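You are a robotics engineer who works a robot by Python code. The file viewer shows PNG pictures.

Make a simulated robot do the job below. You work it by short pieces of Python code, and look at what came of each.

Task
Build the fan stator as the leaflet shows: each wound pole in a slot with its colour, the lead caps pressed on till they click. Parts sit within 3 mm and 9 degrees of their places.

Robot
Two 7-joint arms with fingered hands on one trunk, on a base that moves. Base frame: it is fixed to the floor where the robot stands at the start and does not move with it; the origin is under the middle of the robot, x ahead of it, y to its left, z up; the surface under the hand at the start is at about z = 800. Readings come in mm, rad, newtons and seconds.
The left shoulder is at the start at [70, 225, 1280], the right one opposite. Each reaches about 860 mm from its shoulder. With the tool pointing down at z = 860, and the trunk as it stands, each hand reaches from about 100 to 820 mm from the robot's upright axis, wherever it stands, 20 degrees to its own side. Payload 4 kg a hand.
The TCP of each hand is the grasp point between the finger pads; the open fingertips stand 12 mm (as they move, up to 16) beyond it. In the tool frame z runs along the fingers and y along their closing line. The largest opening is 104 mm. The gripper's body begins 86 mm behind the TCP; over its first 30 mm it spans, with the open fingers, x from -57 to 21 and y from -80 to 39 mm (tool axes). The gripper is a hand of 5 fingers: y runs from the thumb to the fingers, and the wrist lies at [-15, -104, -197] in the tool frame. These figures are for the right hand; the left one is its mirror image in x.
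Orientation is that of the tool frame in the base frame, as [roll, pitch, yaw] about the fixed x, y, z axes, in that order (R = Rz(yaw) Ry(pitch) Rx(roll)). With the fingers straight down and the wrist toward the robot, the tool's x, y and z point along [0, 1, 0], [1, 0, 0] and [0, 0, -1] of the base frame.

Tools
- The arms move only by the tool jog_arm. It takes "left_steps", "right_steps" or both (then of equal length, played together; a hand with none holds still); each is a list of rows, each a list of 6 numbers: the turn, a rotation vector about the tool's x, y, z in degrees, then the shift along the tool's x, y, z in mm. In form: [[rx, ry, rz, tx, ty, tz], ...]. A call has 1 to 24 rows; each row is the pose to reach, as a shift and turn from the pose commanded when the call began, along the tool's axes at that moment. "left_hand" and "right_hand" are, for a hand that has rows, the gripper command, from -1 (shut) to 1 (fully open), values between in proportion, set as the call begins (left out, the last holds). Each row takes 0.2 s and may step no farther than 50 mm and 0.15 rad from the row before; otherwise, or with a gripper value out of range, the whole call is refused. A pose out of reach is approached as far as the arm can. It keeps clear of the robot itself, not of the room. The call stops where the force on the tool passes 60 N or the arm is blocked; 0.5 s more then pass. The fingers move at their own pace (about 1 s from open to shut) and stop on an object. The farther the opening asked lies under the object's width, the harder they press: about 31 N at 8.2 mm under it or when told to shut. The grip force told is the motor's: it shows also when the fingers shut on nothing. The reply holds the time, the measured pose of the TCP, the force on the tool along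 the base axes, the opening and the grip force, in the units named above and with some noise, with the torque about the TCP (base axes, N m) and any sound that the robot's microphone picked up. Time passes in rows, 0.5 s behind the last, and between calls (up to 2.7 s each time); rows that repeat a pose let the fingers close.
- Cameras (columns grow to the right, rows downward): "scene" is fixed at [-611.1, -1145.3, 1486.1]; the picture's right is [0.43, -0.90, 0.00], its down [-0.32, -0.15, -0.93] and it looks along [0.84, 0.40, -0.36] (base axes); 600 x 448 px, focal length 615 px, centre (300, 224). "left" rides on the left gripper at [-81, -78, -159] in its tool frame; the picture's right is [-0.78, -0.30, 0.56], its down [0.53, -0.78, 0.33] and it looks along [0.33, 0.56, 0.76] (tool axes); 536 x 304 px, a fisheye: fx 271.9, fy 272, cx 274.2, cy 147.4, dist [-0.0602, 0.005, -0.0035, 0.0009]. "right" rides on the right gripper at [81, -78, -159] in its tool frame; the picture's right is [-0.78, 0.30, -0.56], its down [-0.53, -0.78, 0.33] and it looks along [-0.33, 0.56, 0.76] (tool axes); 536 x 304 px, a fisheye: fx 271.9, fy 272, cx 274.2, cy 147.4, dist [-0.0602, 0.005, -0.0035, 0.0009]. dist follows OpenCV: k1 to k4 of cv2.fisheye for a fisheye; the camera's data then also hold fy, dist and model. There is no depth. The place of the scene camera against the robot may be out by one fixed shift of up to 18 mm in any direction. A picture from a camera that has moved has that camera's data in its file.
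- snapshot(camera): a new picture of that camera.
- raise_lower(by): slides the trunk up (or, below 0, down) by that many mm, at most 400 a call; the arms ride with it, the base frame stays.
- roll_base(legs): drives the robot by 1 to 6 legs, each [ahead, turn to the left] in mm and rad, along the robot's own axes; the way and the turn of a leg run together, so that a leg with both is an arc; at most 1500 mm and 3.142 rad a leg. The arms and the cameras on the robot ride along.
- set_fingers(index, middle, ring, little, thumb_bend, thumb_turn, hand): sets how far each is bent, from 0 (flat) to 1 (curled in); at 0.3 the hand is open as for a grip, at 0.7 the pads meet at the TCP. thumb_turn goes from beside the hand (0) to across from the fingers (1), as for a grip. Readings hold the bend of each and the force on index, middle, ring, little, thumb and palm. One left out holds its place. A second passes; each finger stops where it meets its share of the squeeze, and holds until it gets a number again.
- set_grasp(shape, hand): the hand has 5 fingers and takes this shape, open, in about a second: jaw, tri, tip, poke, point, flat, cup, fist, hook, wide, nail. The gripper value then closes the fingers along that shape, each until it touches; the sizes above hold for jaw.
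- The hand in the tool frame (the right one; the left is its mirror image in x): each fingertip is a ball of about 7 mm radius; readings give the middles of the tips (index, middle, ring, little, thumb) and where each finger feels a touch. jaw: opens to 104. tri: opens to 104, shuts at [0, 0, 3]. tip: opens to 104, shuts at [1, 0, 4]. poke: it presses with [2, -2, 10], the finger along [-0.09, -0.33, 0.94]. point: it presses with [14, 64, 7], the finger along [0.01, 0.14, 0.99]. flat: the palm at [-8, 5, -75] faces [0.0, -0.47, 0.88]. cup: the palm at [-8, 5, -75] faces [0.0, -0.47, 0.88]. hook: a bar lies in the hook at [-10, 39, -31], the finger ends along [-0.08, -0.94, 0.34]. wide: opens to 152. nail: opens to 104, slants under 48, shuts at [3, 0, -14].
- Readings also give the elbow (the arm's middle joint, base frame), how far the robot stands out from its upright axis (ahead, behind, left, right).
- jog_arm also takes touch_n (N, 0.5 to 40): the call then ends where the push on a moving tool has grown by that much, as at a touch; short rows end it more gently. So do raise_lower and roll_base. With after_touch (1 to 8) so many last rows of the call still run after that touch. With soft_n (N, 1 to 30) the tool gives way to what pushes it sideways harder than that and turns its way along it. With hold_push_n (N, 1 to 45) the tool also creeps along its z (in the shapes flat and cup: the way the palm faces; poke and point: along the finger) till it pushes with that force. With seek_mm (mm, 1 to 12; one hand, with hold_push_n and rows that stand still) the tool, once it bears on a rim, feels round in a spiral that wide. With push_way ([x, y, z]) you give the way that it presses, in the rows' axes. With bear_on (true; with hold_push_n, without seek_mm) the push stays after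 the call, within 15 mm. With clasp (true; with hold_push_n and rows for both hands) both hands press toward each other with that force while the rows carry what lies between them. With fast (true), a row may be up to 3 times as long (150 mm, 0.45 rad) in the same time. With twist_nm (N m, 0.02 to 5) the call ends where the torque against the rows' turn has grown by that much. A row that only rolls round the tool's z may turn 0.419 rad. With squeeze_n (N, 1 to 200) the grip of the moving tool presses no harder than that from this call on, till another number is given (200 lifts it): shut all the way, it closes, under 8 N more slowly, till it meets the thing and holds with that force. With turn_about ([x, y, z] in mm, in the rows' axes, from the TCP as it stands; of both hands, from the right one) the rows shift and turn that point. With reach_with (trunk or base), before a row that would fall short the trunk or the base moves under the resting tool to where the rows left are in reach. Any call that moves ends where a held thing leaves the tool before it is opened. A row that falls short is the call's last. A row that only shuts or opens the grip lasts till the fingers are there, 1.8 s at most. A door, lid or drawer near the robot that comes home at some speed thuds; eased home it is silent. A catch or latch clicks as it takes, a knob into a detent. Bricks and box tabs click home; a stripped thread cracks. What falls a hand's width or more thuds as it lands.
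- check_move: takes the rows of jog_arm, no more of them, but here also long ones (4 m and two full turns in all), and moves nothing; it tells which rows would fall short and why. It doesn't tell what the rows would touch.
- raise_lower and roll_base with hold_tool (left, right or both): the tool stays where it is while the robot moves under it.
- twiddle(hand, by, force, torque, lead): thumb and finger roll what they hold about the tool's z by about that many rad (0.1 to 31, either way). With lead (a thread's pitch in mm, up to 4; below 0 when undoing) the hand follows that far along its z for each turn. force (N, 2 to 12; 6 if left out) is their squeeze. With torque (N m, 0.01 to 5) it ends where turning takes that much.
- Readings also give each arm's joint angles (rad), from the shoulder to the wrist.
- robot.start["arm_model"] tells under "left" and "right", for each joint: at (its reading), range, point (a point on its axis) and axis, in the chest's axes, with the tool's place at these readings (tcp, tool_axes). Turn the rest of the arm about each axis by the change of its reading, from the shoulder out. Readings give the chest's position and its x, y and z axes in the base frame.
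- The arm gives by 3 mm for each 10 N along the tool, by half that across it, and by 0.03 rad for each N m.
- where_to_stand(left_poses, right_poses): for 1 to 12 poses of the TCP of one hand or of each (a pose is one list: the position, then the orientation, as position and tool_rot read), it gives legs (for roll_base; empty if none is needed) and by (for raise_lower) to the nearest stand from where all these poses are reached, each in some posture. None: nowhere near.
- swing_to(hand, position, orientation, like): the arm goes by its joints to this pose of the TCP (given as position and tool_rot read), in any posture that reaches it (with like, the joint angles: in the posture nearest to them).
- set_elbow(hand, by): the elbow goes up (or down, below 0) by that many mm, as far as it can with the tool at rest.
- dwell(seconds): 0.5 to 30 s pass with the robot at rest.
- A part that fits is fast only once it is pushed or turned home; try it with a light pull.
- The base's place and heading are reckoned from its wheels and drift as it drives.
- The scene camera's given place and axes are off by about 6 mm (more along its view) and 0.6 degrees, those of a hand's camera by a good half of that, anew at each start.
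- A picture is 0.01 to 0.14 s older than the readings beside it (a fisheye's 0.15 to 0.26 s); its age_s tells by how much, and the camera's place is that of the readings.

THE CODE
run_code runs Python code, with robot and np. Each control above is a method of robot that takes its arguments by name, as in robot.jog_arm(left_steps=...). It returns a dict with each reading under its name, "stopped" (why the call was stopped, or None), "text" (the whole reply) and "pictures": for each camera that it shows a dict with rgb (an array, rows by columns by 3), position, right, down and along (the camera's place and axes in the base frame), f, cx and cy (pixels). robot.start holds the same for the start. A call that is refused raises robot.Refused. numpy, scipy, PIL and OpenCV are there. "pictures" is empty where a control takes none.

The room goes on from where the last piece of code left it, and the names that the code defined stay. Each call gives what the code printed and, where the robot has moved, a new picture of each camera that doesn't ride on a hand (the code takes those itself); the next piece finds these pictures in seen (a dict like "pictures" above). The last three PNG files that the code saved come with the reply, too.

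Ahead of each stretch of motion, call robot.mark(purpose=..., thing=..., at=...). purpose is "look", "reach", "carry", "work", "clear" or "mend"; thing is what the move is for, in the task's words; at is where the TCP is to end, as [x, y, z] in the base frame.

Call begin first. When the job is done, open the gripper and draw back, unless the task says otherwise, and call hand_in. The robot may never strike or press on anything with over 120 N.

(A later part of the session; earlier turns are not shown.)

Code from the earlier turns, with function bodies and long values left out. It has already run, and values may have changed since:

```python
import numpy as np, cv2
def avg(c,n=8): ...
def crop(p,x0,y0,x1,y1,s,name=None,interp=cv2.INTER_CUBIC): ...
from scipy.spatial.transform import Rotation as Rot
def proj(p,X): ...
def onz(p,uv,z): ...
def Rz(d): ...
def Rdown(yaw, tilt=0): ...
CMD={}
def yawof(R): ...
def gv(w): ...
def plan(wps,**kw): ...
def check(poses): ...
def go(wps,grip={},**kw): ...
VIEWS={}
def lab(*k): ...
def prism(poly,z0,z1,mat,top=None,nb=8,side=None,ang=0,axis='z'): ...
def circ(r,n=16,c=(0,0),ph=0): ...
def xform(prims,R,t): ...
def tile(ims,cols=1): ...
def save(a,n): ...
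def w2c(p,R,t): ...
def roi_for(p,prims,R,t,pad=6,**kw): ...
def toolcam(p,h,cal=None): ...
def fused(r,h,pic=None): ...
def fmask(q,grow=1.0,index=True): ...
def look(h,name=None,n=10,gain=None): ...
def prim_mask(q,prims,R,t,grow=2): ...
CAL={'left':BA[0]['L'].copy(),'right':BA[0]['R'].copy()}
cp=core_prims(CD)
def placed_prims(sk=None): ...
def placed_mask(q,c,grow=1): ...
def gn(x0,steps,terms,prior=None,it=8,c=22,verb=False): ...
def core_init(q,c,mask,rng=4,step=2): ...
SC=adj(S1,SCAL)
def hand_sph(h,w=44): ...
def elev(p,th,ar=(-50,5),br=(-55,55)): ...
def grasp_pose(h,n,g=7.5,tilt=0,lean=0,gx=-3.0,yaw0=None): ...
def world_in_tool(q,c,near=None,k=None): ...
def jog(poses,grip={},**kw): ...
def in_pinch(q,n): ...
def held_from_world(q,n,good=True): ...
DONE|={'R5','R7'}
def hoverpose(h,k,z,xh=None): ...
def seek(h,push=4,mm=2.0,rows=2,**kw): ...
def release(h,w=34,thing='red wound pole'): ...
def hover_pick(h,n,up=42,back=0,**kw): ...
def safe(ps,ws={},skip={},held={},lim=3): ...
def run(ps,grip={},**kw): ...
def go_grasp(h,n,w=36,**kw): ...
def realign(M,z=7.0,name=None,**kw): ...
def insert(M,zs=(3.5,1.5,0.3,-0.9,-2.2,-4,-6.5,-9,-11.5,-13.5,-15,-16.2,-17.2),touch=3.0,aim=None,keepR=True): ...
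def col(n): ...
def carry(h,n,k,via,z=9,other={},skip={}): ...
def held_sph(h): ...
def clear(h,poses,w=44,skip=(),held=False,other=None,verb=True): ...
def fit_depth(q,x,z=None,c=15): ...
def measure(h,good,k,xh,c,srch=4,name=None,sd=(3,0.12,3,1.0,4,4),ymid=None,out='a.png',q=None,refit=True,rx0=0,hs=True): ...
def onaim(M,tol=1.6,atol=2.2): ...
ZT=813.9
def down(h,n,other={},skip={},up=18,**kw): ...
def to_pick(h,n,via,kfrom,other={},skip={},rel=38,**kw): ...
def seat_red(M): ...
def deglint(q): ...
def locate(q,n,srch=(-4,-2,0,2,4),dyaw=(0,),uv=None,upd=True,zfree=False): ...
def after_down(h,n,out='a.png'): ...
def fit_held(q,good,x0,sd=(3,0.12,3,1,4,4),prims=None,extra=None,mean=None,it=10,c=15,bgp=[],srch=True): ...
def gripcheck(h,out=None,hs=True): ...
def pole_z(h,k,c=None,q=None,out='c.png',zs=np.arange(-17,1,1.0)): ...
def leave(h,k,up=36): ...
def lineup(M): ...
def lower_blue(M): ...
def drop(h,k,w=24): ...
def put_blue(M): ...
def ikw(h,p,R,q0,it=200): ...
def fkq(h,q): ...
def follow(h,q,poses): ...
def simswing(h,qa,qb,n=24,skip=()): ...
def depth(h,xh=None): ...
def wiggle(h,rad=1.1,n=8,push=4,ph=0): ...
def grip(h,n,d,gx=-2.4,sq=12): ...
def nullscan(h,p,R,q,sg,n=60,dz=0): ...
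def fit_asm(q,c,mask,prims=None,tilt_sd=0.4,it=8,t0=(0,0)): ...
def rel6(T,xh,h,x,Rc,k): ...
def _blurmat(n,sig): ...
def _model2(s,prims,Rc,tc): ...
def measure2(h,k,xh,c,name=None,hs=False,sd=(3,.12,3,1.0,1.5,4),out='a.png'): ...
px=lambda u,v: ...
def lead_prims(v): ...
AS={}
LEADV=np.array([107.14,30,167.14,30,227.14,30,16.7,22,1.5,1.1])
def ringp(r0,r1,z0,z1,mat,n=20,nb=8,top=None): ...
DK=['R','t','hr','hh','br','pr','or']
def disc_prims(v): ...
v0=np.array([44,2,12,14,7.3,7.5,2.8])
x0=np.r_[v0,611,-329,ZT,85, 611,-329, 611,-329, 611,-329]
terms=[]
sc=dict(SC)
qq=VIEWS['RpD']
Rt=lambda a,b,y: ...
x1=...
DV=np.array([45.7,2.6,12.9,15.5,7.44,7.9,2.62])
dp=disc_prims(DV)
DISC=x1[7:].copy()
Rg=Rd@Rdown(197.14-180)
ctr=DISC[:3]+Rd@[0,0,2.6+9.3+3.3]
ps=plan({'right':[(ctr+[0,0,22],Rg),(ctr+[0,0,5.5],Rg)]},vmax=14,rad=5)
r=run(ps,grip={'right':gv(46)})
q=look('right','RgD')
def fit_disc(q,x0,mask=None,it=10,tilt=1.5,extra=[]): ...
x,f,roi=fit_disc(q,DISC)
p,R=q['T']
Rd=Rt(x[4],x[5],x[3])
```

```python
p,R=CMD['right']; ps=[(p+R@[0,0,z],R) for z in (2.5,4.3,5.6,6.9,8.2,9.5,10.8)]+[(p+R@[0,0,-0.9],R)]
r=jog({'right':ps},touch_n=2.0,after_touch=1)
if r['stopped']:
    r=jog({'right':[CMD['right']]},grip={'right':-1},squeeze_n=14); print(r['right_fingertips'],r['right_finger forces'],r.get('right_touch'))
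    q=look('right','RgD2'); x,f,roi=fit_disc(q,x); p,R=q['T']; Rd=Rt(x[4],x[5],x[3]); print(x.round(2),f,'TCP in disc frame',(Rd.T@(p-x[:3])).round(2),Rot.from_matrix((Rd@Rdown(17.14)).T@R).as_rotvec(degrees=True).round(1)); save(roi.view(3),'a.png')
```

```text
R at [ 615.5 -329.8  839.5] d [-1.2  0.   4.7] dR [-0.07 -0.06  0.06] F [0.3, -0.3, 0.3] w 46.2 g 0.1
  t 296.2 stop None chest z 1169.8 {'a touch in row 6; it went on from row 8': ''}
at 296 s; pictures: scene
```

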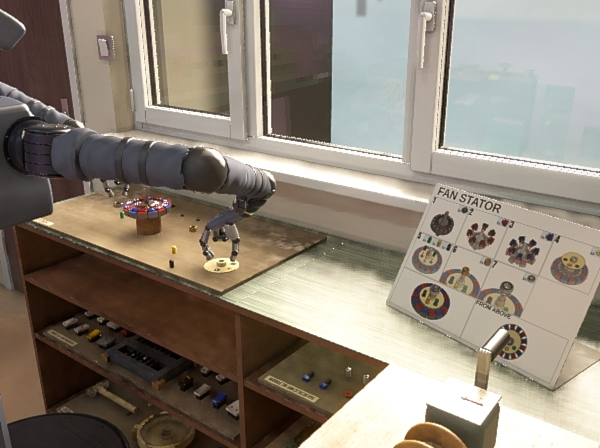

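```python
CMD['right']=(fused(r,'right')[0],CMD['right'][1]); p,R=CMD['right']
robot.mark(purpose='reach',thing='disc',at=(p+R@[0,0,10.6]).round(1).tolist())
r=jog({'right':[(p+R@[0,0,z],R) for z in (6,10.5,10.6)]}); r=jog({'right':[CMD['right']]},grip={'right':-1},squeeze_n=14); print(r['right_fingertips'],r['right_finger forces'],r.get('right_touch'))
q=look('right','RgD2'); x,f,roi=fit_disc(q,x); p,R=q['T']; Rd=Rt(x[4],x[5],x[3]); print(x.round(2),f,'TCP in disc frame',(Rd.T@(p-x[:3])).round(2),Rot.from_matrix((Rd@Rdown(17.14)).T@R).as_rotvec(degrees=True).round(1)); save(roi.view(3),'a.png')
```

```text
R at [ 616.1 -331.   829. ] d [ 0.7 -1.4  0. ] dR [-0.02  0.03  0.  ] F [0.4, 0.7, 0.5] w 46.2 g 0.0
  t 296.9 stop None chest z 1169.9 
R at [ 615.7 -330.6  829.2] d [ 0.4 -1.1  0.3] dR [-0.08  0.01  0.03] F [-0.01, 0.18, 0.09] w 18.4 g 14.0
  t 298.8 stop None chest z 1169.9 
[[8.8, 14.5, 3.7], [-9.3, 14.4, 4.6], [-24.7, -7.0, -60.8], [-36.2, -7.6, -67.3], [0.7, -17.8, 2.9]] [6.6, 6.0, 0.0, 0.1, 12.9, 0.0] [[7.5, 10.7, 4.3], [-6.7, 10.8, 3.7], None, None, [1.5, -13.9, 3.2]]
[ 615.77 -331.02  812.79   83.71   -0.1     0.83] 1.3417787824422989 TCP in disc frame [ 1.04  0.71 16.3 ] [-1.2 -0.2 -0.5]
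at 299 s; pictures: scene, a.png
```

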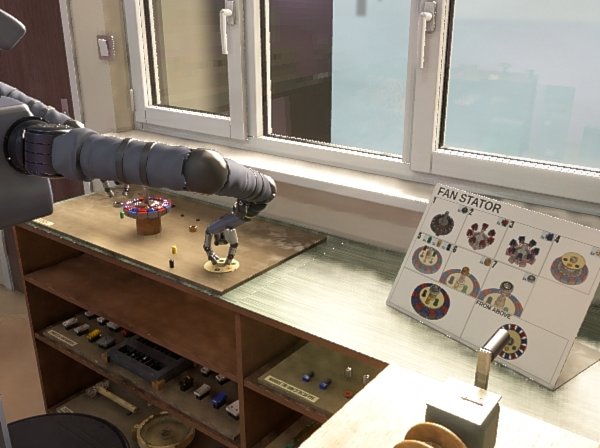

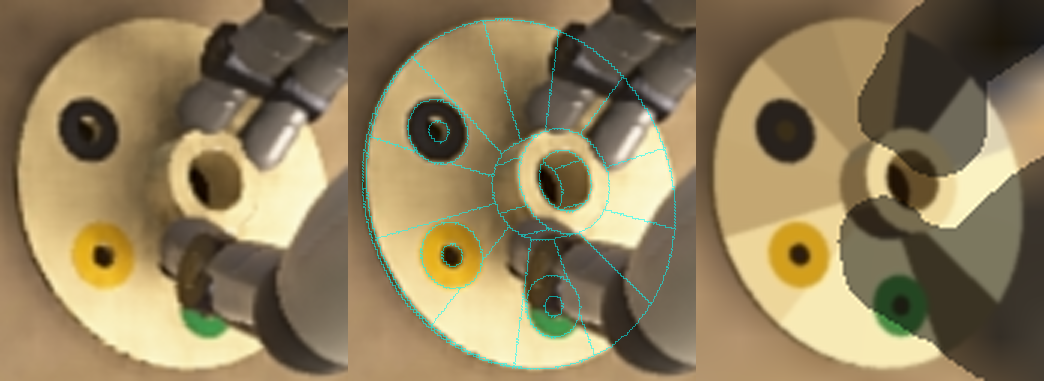

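```python
Rd=Rt(0.5,0.85,83.85); HD=(R.T@Rd,R.T@(x[:3]-p)); DONE.add('disc')
def dtool(c,z,off=(0,0),Rc=None,dy=0):
    Rw=(Rz(c[3]) if Rc is None else Rc)@Rz(dy); R=Rw@HD[0].T; return c[:3]+Rw@[off[0],off[1],z]-R@HD[1],R
def dsph(): 
    P=np.array([[38*np.cos(a),38*np.sin(a),1.3] for a in np.arange(16)*np.pi/8]+[[0,0,6]]); return np.c_[P@HD[0].T+HD[1],np.r_[np.full(16,8.),6]]
CR=np.array([735.0,2.0,895.5,1.85]); hv=dtool(CR,66); p0,R0=CMD['right']
ps=plan({'right':[(p0+[0,0,45],R0),(np.array([650,-240,950.]),Rdown(75)),(np.array([715,-70,990.]),Rdown(32)),hv]},rad=14)
print(check(ps).split('\n')[0],hv[0],yawof(hv[1])); c=clear('right',ps['right'],26,held=dsph())
fin=[dtool(CR,z) for z in (40,20,5.6)]; print(check({'right':ps['right'][::2]+fin}).split('\n')[0]); c2=clear('right',[hv]+fin,26,skip=('shaft','core','lead'))
```

```text
every row is in reach [736.19049988   2.76841261 977.7853648 ] 19.33461041040012
right clearance {'shaft': (12.1, 11, 27)}
every row is in reach
right clearance {}
at 299 s; pictures: scene
```

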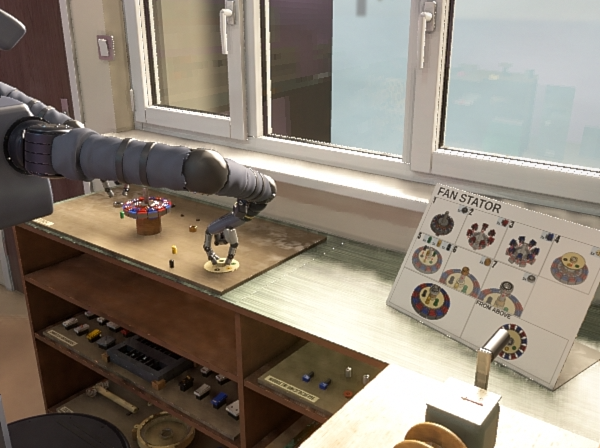

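```python
robot.mark(purpose='carry',thing='disc',at=hv[0].round(1).tolist()); r=run(ps); print(r['right_joint angles'],r['right_finger forces'])
def handmask(q,grow=1.5):
    h=q['h']; sg=1 if h=='right' else -1; m=fmask(q,grow); tips=np.array(q['r'][h+'_fingertips']); t=toolcam(q,h,CAL[h])
    if q['r'][h+'_shape']=='tri':
        i=tips[1]
        for a,b,ra,rb in ((i,i+[0,9,-14],7,8),(i+[0,9,-14],np.array([-8*sg,38,-62]),9,10)):
            for s in np.linspace(0,1,10):
                c=a+(b-a)*s; rr=(ra+(rb-ra)*s+grow)*272/np.linalg.norm(c-t['position']); uv=proj(t,c); cv2.circle(m,(int(uv[0]*16),int(uv[1]*16)),int(rr*16),0,-1,cv2.LINE_8,4)
    poly={'right':[(352,105),(420,140),(536,215),(536,304),(255,304),(288,275),(288,232),(310,198),(345,182),(340,125)]}['right']
    if h=='left': poly=[(186,93),(120,128),(0,190),(0,304),(215,304),(252,240),(235,205),(185,165),(201,125)]
    cv2.fillPoly(m,[np.array(poly,np.int32)],0); return m
ASM=cp[:-2]+placed_prims()+lead_prims(LEADV)
def measureD(c,name=None,srch=True):
    global HD
    q=look('right',name); p,R=q['T']; hm=handmask(q); Rw=R@HD[0]; tw=p+R@HD[1]
    e=Rot.from_matrix(Rw@Rz(-yawof(Rw)+90)).as_rotvec(degrees=True); x0=np.r_[tw,yawof(Rw)-90,e[:2]]
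    m=hm*prim_mask(q,dp,Rw,tw,grow=3)
    if srch: c=core_init(q,c,m*placed_mask(q,c,3),4,2)
    xc,fc,rc,Rc=fit_asm(q,np.array(c,float),m,prims=ASM,tilt_sd=0.8,it=10)
    bg=xform(ASM,Rc,xc[:3]); xd,fd,rd_=fit_disc(q,x0,mask=hm,tilt=1.0,extra=bg); Rw=Rt(xd[4],xd[5],xd[3]); HD=(R.T@Rw,R.T@(xd[:3]-p))
    d=Rc.T@(xd[:3]-xc[:3]); a=Rot.from_matrix(Rc.T@Rw).as_rotvec(degrees=True)
    print('core',xc.round(2),round(fc,2),'disc',xd.round(2),round(fd,2),'\n   disc in core frame',d.round(2),'angles',a.round(2),'in tool',HD[1].round(2))
    save(tile([rc.view(3),rd_.view(4)]),'a.png'); return dict(q=q,c=xc[:4],Rc=Rc,d=d,a=a)
D=measureD(CR,'RhD'); save(np.clip(cv2.resize(D['q']['rgb'],None,fx=2,fy=2),0,255).astype(np.uint8),'c.png')
```

```text
R at [737.    1.5 975.8] d [ 0.8 -1.3 -2. ] dR [0.18 0.1  0.07] F [-0.5, 0.2, 0.1] w 18.1 g 13.7
  t 302.1 stop None chest z 1170.5 
[1.777, 0.506, -1.787, 2.068, 1.054, -1.084, 1.22] [8.1, 7.0, 0.0, 0.1, 13.5, 0.1]
core [733.13   2.74 897.98   1.82  -0.22   0.44] 1.21 disc [734.53   0.76 961.44   0.79  -1.09   0.55] 1.86 
   disc in core frame [ 0.84 -2.27 63.47] angles [-0.87  0.13 -1.03] in tool [-0.86 -2.46 15.67]
at 302 s; pictures: scene, a.png, c.png
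```

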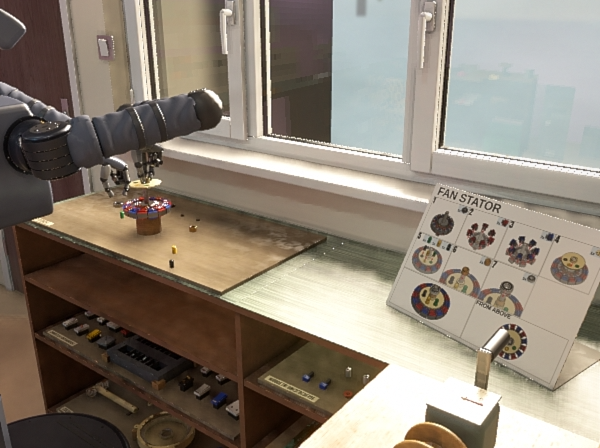

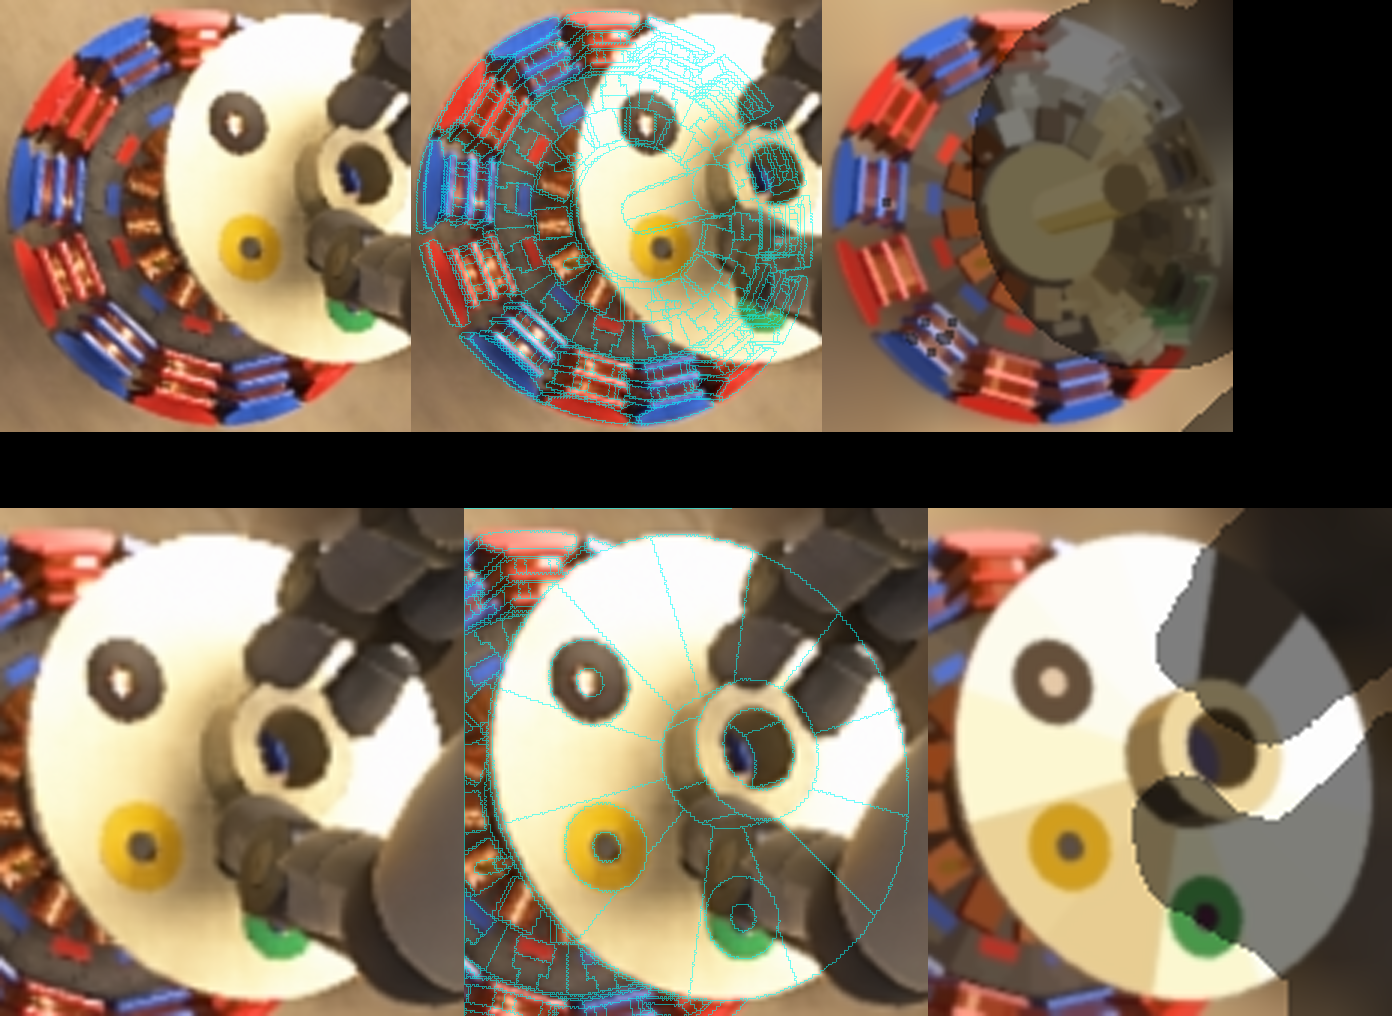

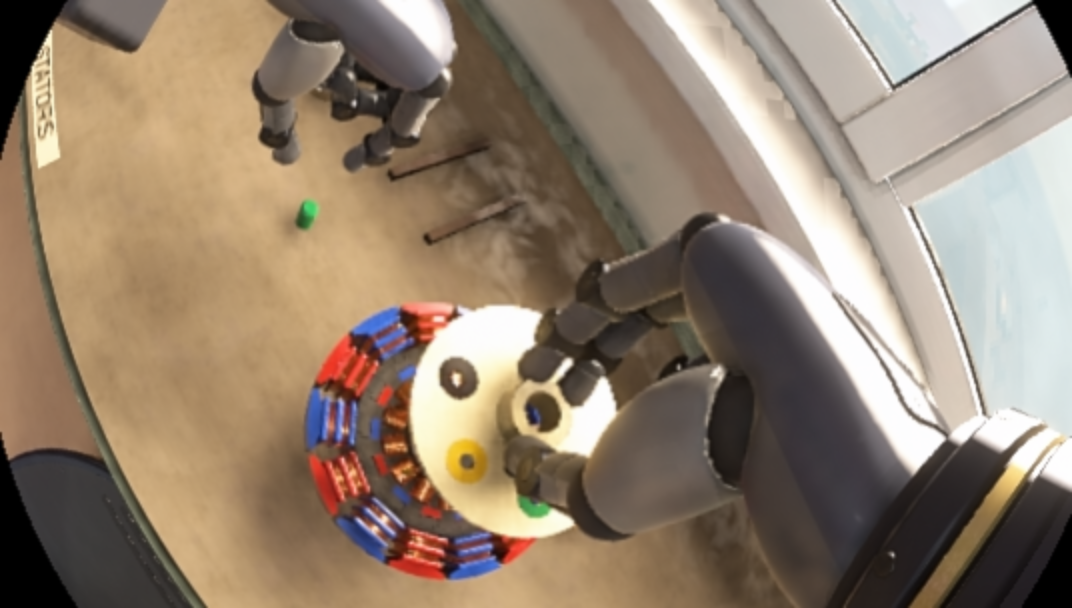

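```python
p,R=dtool(D['c'],57.0,Rc=D['Rc']); robot.mark(purpose='carry',thing='disc',at=p.round(1).tolist())
r=go({'right':[(p,R)]},vmax=8,nmin=1); D=measureD(D['c'],'RhD2',srch=False)
s=avg('scene',24); sc=dict(SC); sc['rgb']=s['rgb']; crop(s,120,170,180,225,14,'b.png');
```

```text
R at [736.9   4.8 970.7] d [ 1.5  0.4 -0. ] dR [ 0.03  0.06 -0.16] F [-0.3, 0.7, -0.3] w 18.1 g 14.3
  t 302.9 stop None chest z 1170.4 
core [732.77   2.24 897.37   1.73   0.17   0.05] 1.04 disc [734.01   3.21 955.05   1.72  -0.21   0.45] 1.93 
   disc in core frame [ 1.23  1.11 57.67] angles [-0.36  0.42 -0.  ] in tool [-0.86 -2.46 15.67]
at 303 s; pictures: scene, a.png, b.png
```

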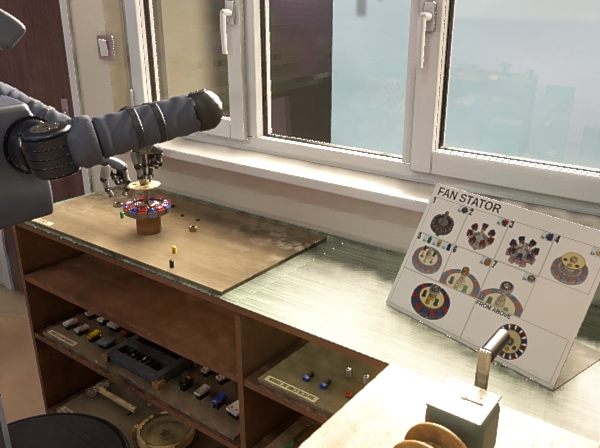

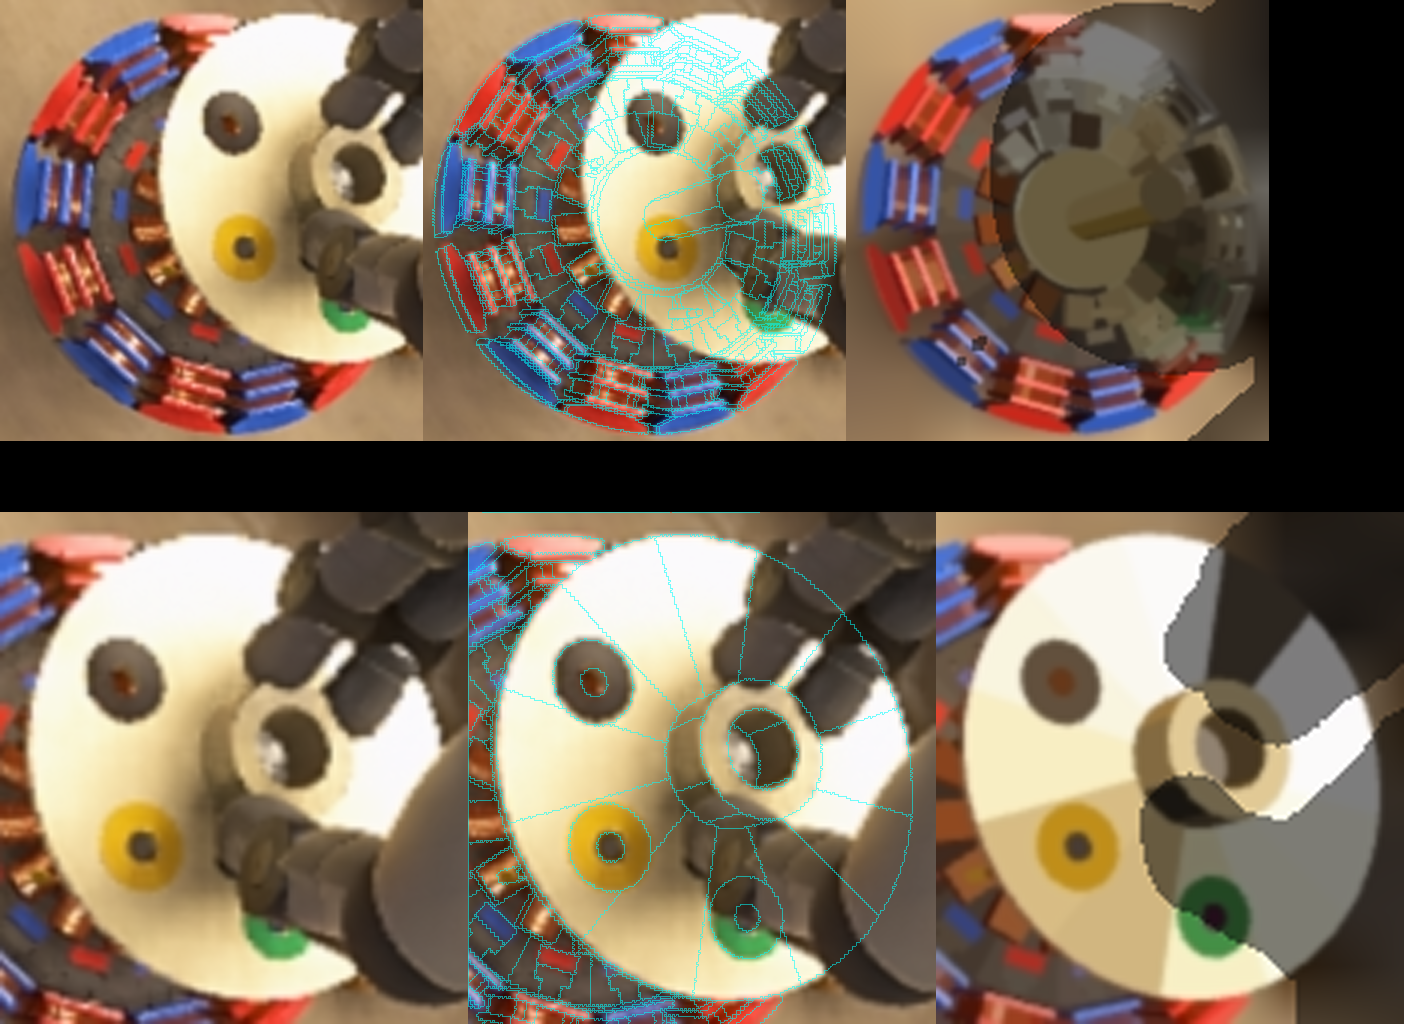

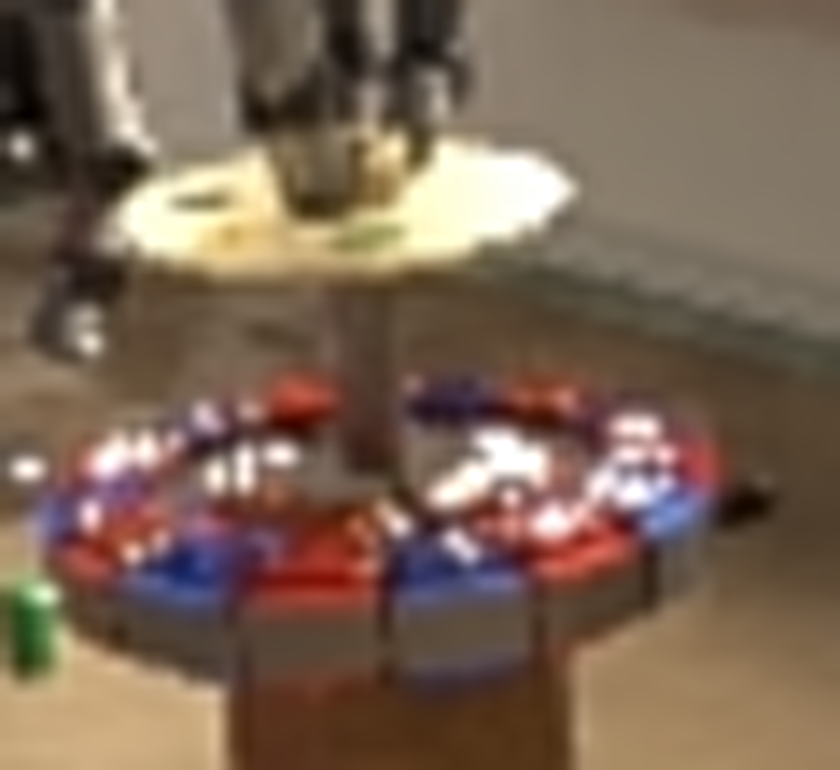

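```python
zs=(56,54.5,53,51.5,50,47,43,38,33,28,24.5,22.5,21,19,16,12.5,9.5,7.3,5.8,4.5,3.2)
ps=[dtool(D['c'],z,off=(0.1,0.1),Rc=D['Rc']) for z in zs]; robot.mark(purpose='carry',thing='disc',at=ps[-3][0].round(1).tolist())
r=jog({'right':ps},touch_n=3.5); print(r['right_finger forces'],r['right_ft_torque']); D=measureD(D['c'],'RhD3',srch=False)
```

```text
R at [735.6   3.1 917. ] d [ 1.  -0.5  0.6] dR [-0.11  0.   -0.08] F [1.5, -0.8, -0.3] w 18.1 g 13.6
  t 307.3 stop None chest z 1167.8 
[8.0, 8.2, 0.0, 0.0, 13.6, 0.0] [0.02, 0.01, -0.02]
core [732.47   2.74 897.06   1.66  -0.1   -0.34] 1.22 disc [733.14   2.4  900.79   3.27   0.35  -0.35] 2.26 
   disc in core frame [ 0.68 -0.36  3.73] angles [ 0.44 -0.03  1.61] in tool [-0.66 -2.53 15.61]
at 307 s; pictures: scene, a.png
```

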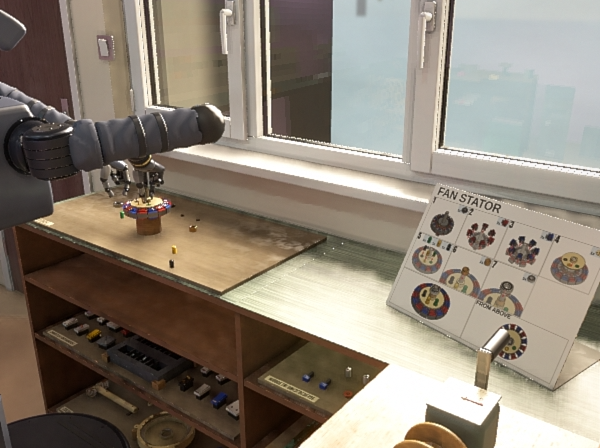

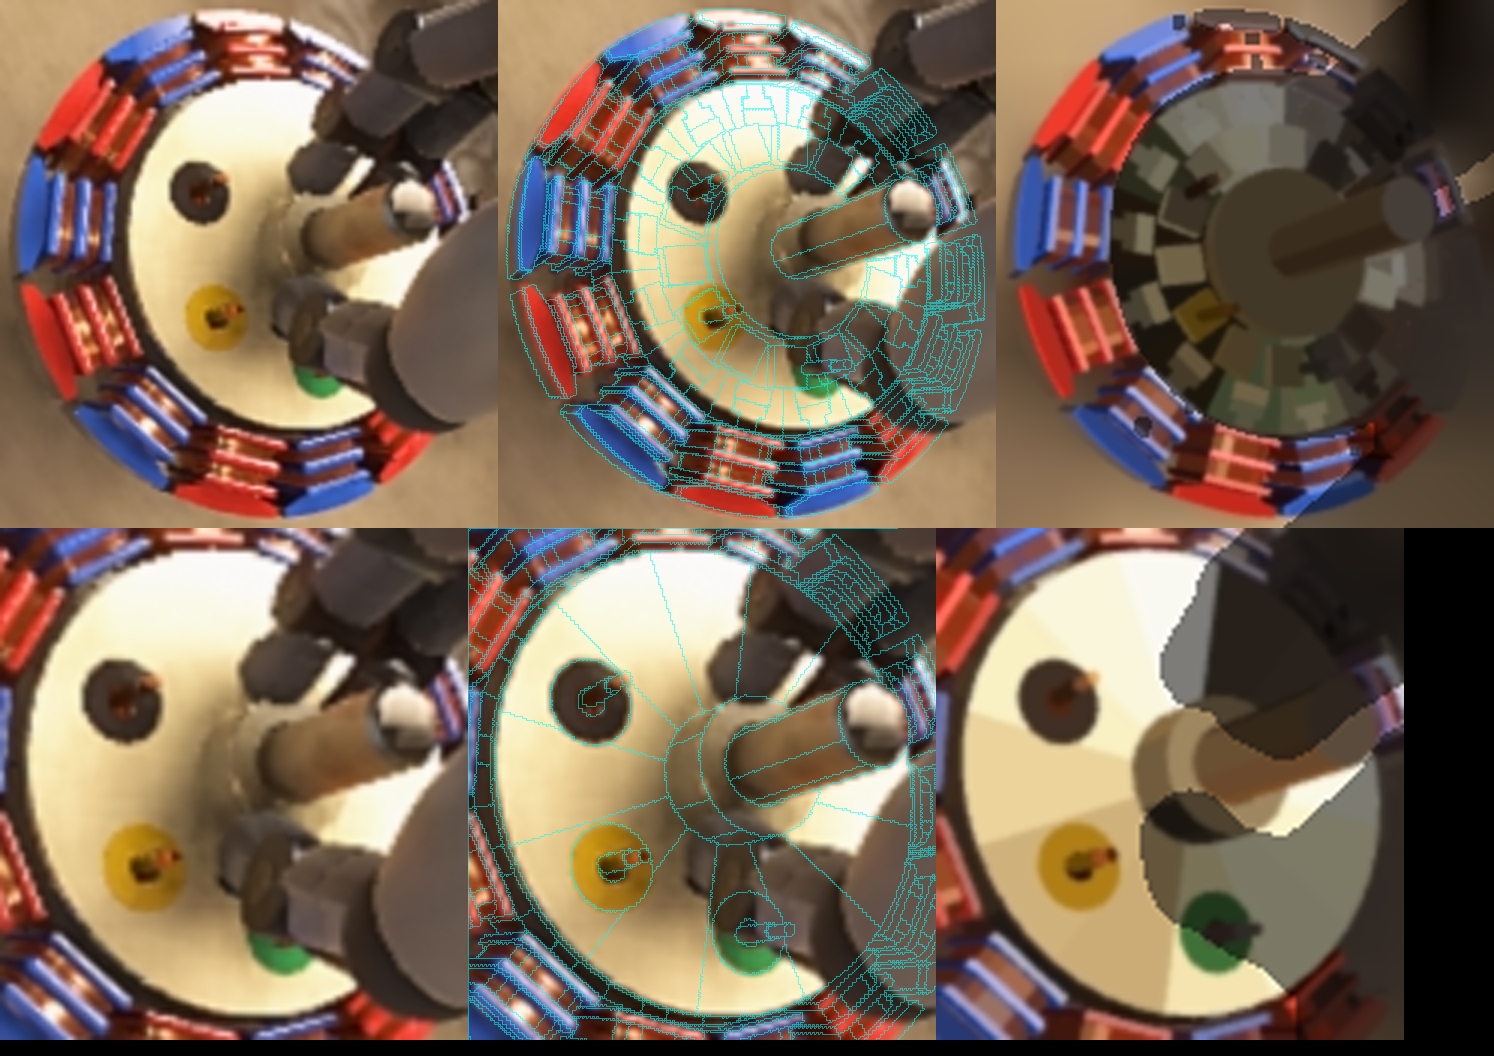

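```python
p,R=CMD['right']; robot.mark(purpose='work',thing='disc',at=(p-[0,0,2]).round(1).tolist())
r=jog({'right':[(p-[0,0,z],R) for z in (1.2,2.4,3.6,4.8,6)]},touch_n=4); print(r['right_finger forces'],r.get('right_touch')); D=measureD(D['c'],'RhD4',srch=False)
ql=look('left','LD'); crop(dict(rgb=255*(np.clip(ql['rgb'],0,255)/255)**.8),315,0,495,120,6,'b.png');
```

```text
R at [735.8   2.7 916.4] d [ 0.8 -0.8  6. ] dR [-0.08 -0.06  0.03] F [0.5, -1.5, 2.0] w 18.0 g 13.8
  t 308.7 stop stopped in row 5 (right hand): the force on the tool changed by as much as was asked; the commanded pose now l chest z 1167.7 
[8.4, 7.8, 0.0, 0.0, 13.5, 0.0] [[7.1, 10.3, 3.6], [-5.6, 10.7, 3.8], None, None, [0.6, -14.0, 3.6]]
core [732.8    1.97 898.59   1.49  -0.38  -0.46] 1.21 disc [733.84   1.65 900.88   3.09   0.47  -0.54] 2.01 
   disc in core frame [ 1.05 -0.36  2.27] angles [ 0.84 -0.11  1.6 ] in tool [-0.52 -2.67 15.47]
at 309 s; pictures: scene, a.png, b.png
```

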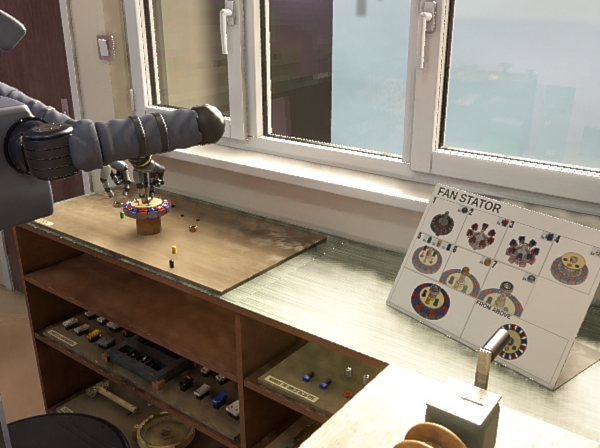

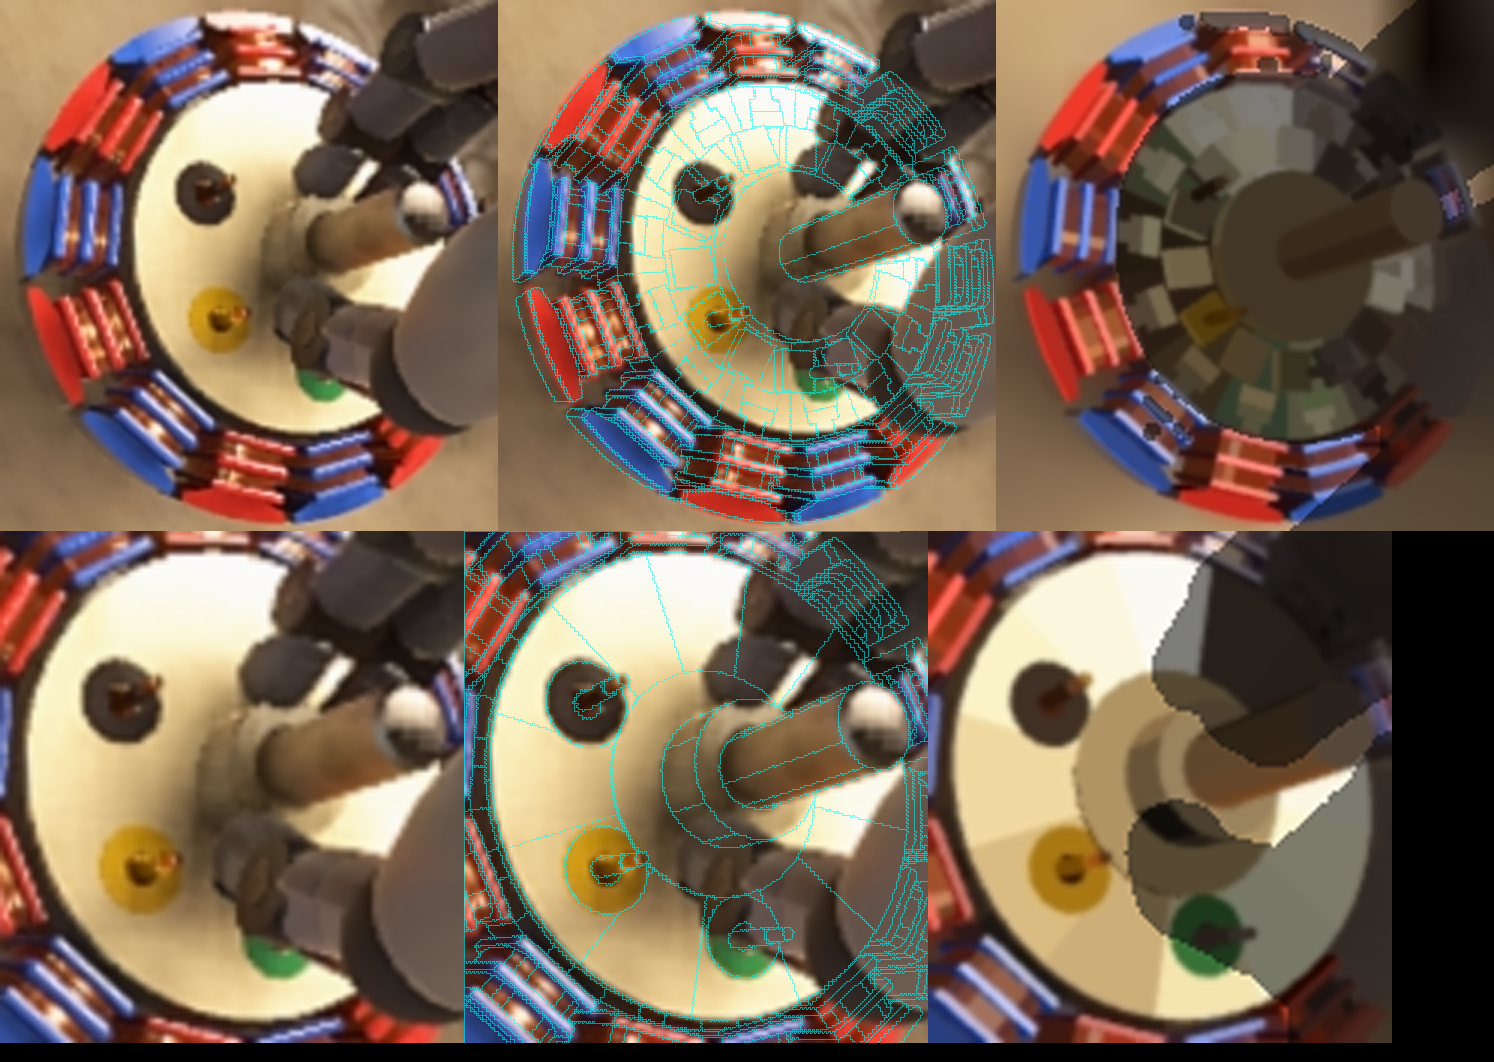

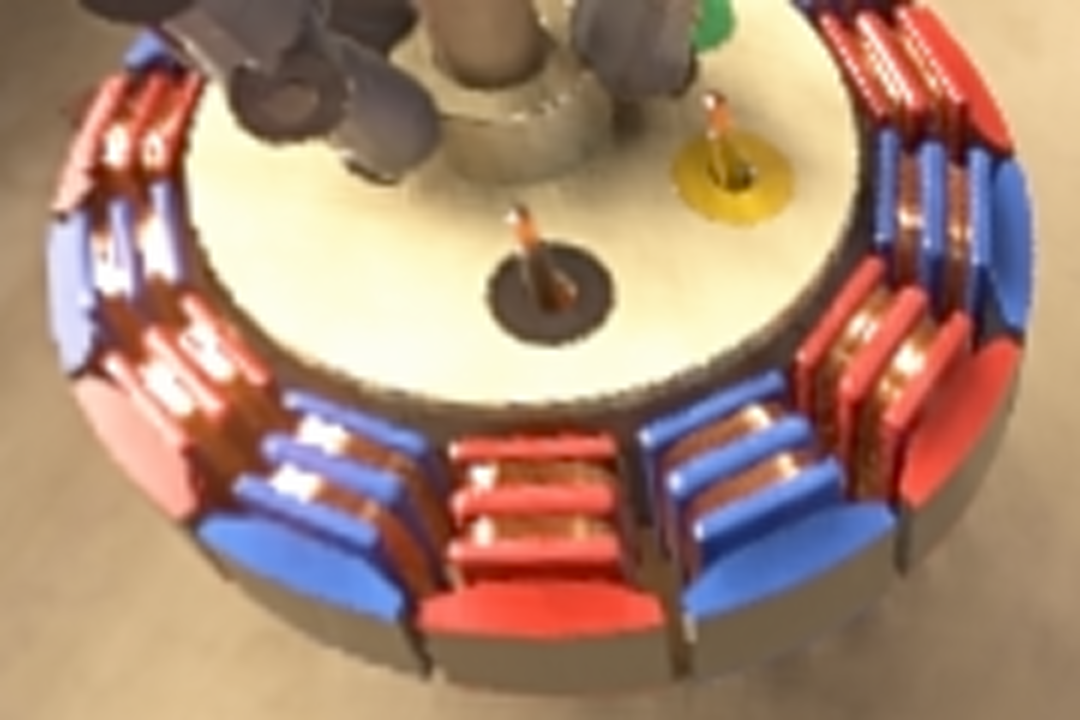

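```python
def cr_(q,X,half=16,z=12,g=0.7):
    c=proj(q,np.array(X,float)).round().astype(int); return crop(dict(rgb=255*(np.clip(q['rgb'],0,255)/255)**g),max(c[0]-half,0),max(c[1]-half,0),c[0]+half,c[1]+half,z)
print(onz(VIEWS['RgD'],(269,73),ZT+9),onz(VIEWS['RgD'],(339,102),ZT+9),onz(VIEWS['RpB6'],(24.5,220),ZT+9),onz(VIEWS['RpB6'],(69.5,127.5),ZT+9),onz(VIEWS['Lcap'],(311,206),ZT+9))
bk=onz(VIEWS['RgD'],(269,73),ZT+9); yl=onz(VIEWS['RgD'],(339,102),ZT+9); gr=onz(VIEWS['Lcap'],(311,206),ZT+9)
save(tile([cr_(VIEWS['RgD'],bk),cr_(VIEWS['RgD'],yl),cr_(VIEWS['RpD'],bk),cr_(VIEWS['RpB6'],yl),cr_(VIEWS['RpB6'],bk),cr_(ql,gr),cr_(VIEWS['RhD'],gr),cr_(VIEWS['RpB6'],[789,-113,822]),cr_(VIEWS['LpB1'],[872,246,820],24,8)],cols=3),'b.png')
xl,fl,rl,Rl=fit_asm(VIEWS['Lasm'],AS['Lcap'][0][:4],handmask(VIEWS['Lasm']),prims=ASM); print(xl.round(2),fl)
ql2=dict(ql); ql2.update({k:VIEWS['Lasm'][k] for k in('position','right','down','along')})
m=handmask(ql2); m[:32,335:435]=0; xd,fd,rd_=fit_disc(ql2,np.r_[xl[:3]+[0,0,5.6],3,xl[4:]],mask=m,tilt=0.5,extra=xform(ASM,Rl,xl[:3])); print(xd.round(2),Rl.T@(xd[:3]-xl[:3])); save(rd_.view(4),'a.png')
```

```text
[ 552.86023042 -217.04374085  822.9       ] [ 633.86791894 -163.64437699  822.9       ] [ 549.04967046 -218.32454661  822.9       ] [ 629.92434124 -166.81960494  822.9       ] [790.25365649 155.45841407 822.9       ]
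[735.35   3.66 894.54   1.64  -0.55  -0.25] 1.6295247279490481
[735.24   3.41 900.05   3.08  -0.09   0.09] [-0.09728321 -0.30329811  5.5047932 ]
at 309 s; pictures: b.png, a.png
```

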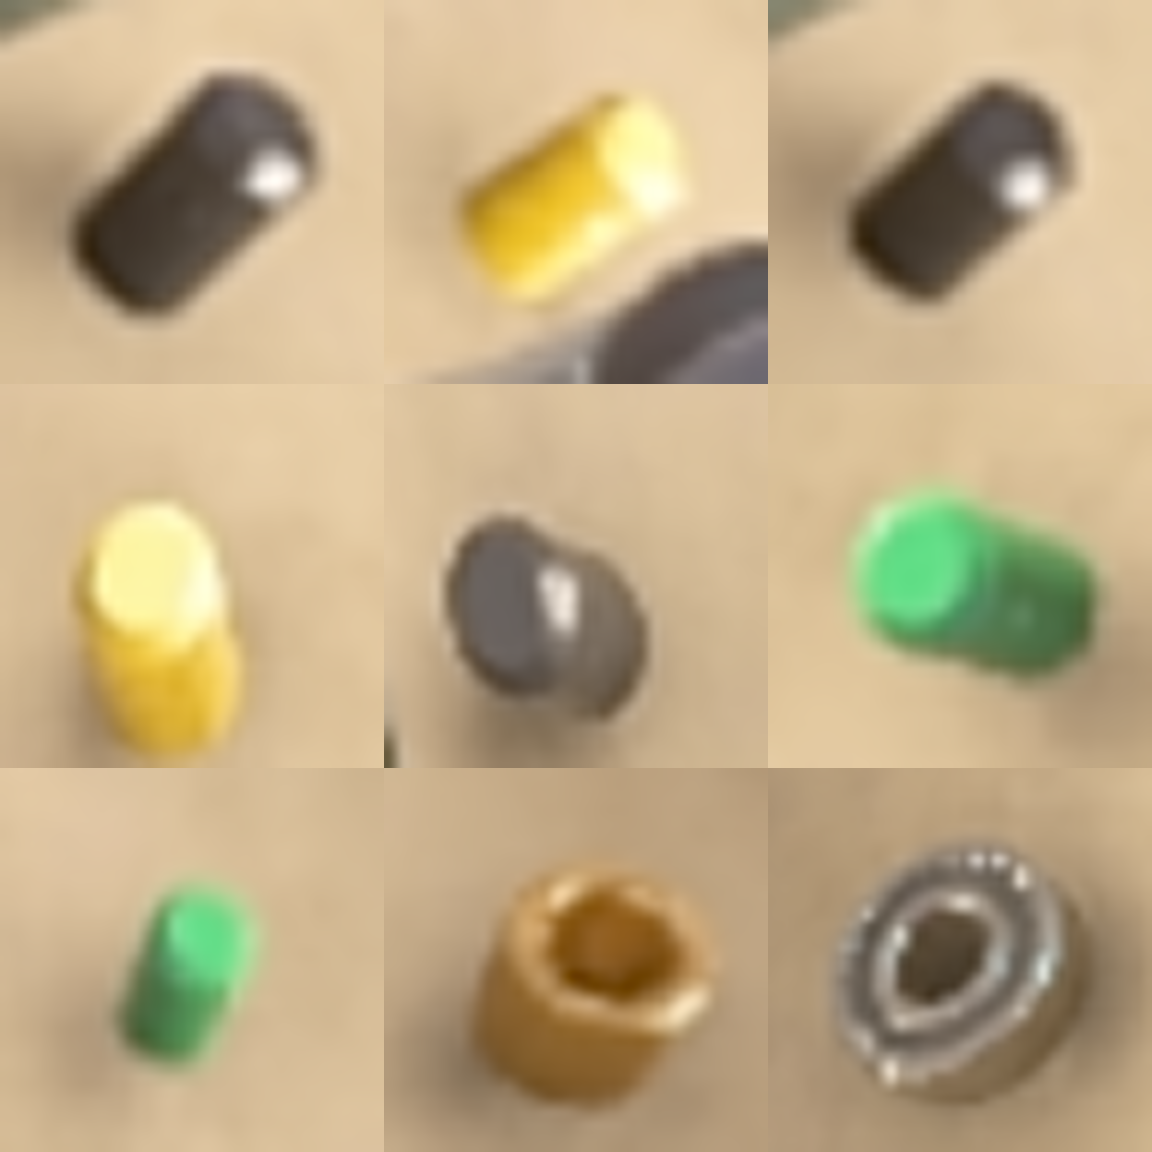

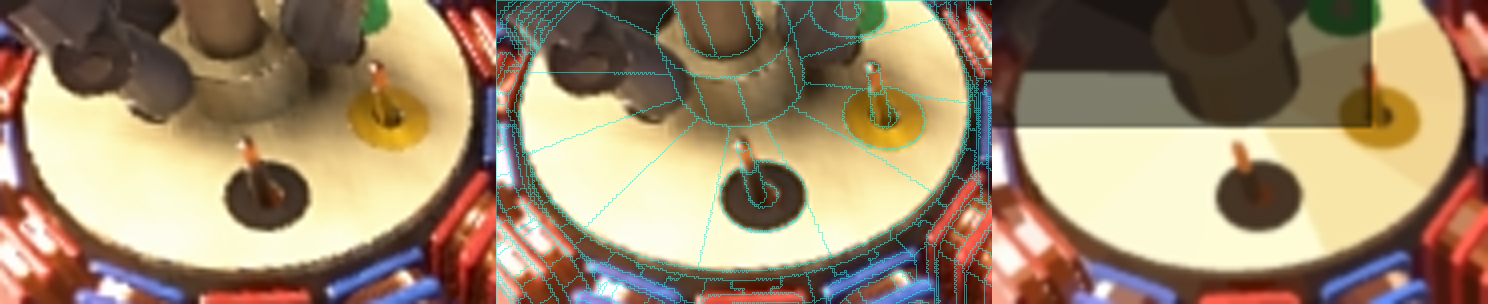

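```python
def cap_prims(r,h,c,mat='cap'):
    N,d,L,Vx=prism(circ(r,16),0,h,(mat,'side'),top=(mat,'top'),nb=8); n=N[:16]; Nc=np.c_[n[:,:2],np.ones(16)]/np.sqrt(2); dc=(d[:16]+h-c)/np.sqrt(2)
    return [(np.vstack([N,Nc]),np.r_[d,dc],np.r_[L,[lab(mat,'ch',i//4) for i in range(16)]],Vx)]
def fit_shape(make,v0,steps,obs,it=12,ss=4):
    n=len(v0); x0=np.r_[v0,np.concatenate([o[1][:2] for o in obs])]; terms=[]
    for j,(qq,X) in enumerate(obs):
        q2,g=deglint(qq); m=handmask(qq) if 'h' in qq else np.ones(qq['rgb'].shape[:2],np.uint8)
        roi=roi_for(q2,make(np.array(v0)),np.eye(3),[X[0],X[1],ZT],pad=6,mask=m,ss=ss,bg=14)
        terms.append((roi,(lambda x,qq=qq,j=j:(make(x[:n]),*w2c(qq,np.eye(3),[x[n+2*j],x[n+2*j+1],ZT]))),list(range(n))+[n+2*j,n+2*j+1]))
    x,f,C=gn(x0,np.r_[steps,[.3]*(2*len(obs))],terms,it=it,c=15); print(x[:n].round(2),x[n:].reshape(-1,2).round(1).tolist()); return x[:n],x[n:].reshape(-1,2),[t[0] for t in terms]
V_=VIEWS
cv_,cp_,rois=fit_shape(lambda v:cap_prims(*v),[5.3,19.5,1.3],[.15,.3,.2],[(V_['RgD'],bk),(V_['RpD'],bk),(V_['RpB6'],[549,-218.3]),(V_['RgD'],yl),(V_['RpB6'],[630,-166.8]),(ql,gr),(V_['RhD'],onz(V_['RhD'],(154,107),ZT+9))])
def ring_obj(v,mat): return ringp(v[1],v[0],0,v[2],mat)
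sv_,sp_,r2=fit_shape(lambda v:ring_obj(v,'slv'),[11,7.4,15],[.2,.2,.3],[(V_['RpB6'],[789,-113]),(V_['RpB3'],[789,-113]),(V_['Rset'],[789,-113])])
def brg_prims(v): return ringp(v[1],v[3],0,v[2],'bi')+ringp(v[3],v[4],0,v[2]-.3,'bs')+ringp(v[4],v[0],0,v[2],'bo')
bv_,bp_,r3=fit_shape(brg_prims,[16,7.4,10,10,13.5],[.2,.2,.3,.2,.2],[(V_['LpB1'],[872,246]),(V_['LgB1'],[872,246])])
save(tile([cv2.resize(r_.view(5),(600,200)) for r_ in rois+r2+r3],cols=2),'a.png')
```

```text
[ 6.08 20.41  1.82] [[552.6, -217.9], [552.2, -217.4], [548.8, -218.6], [632.7, -165.9], [629.4, -166.6], [788.2, 155.3], [788.3, 155.2]]
[10.38  7.75 14.36] [[788.3, -116.3], [789.7, -114.8], [789.0, -113.2]]
[17.54  6.94 11.09 10.4  14.06] [[872.6, 247.6], [873.4, 247.4]]
at 309 s; pictures: a.png
```

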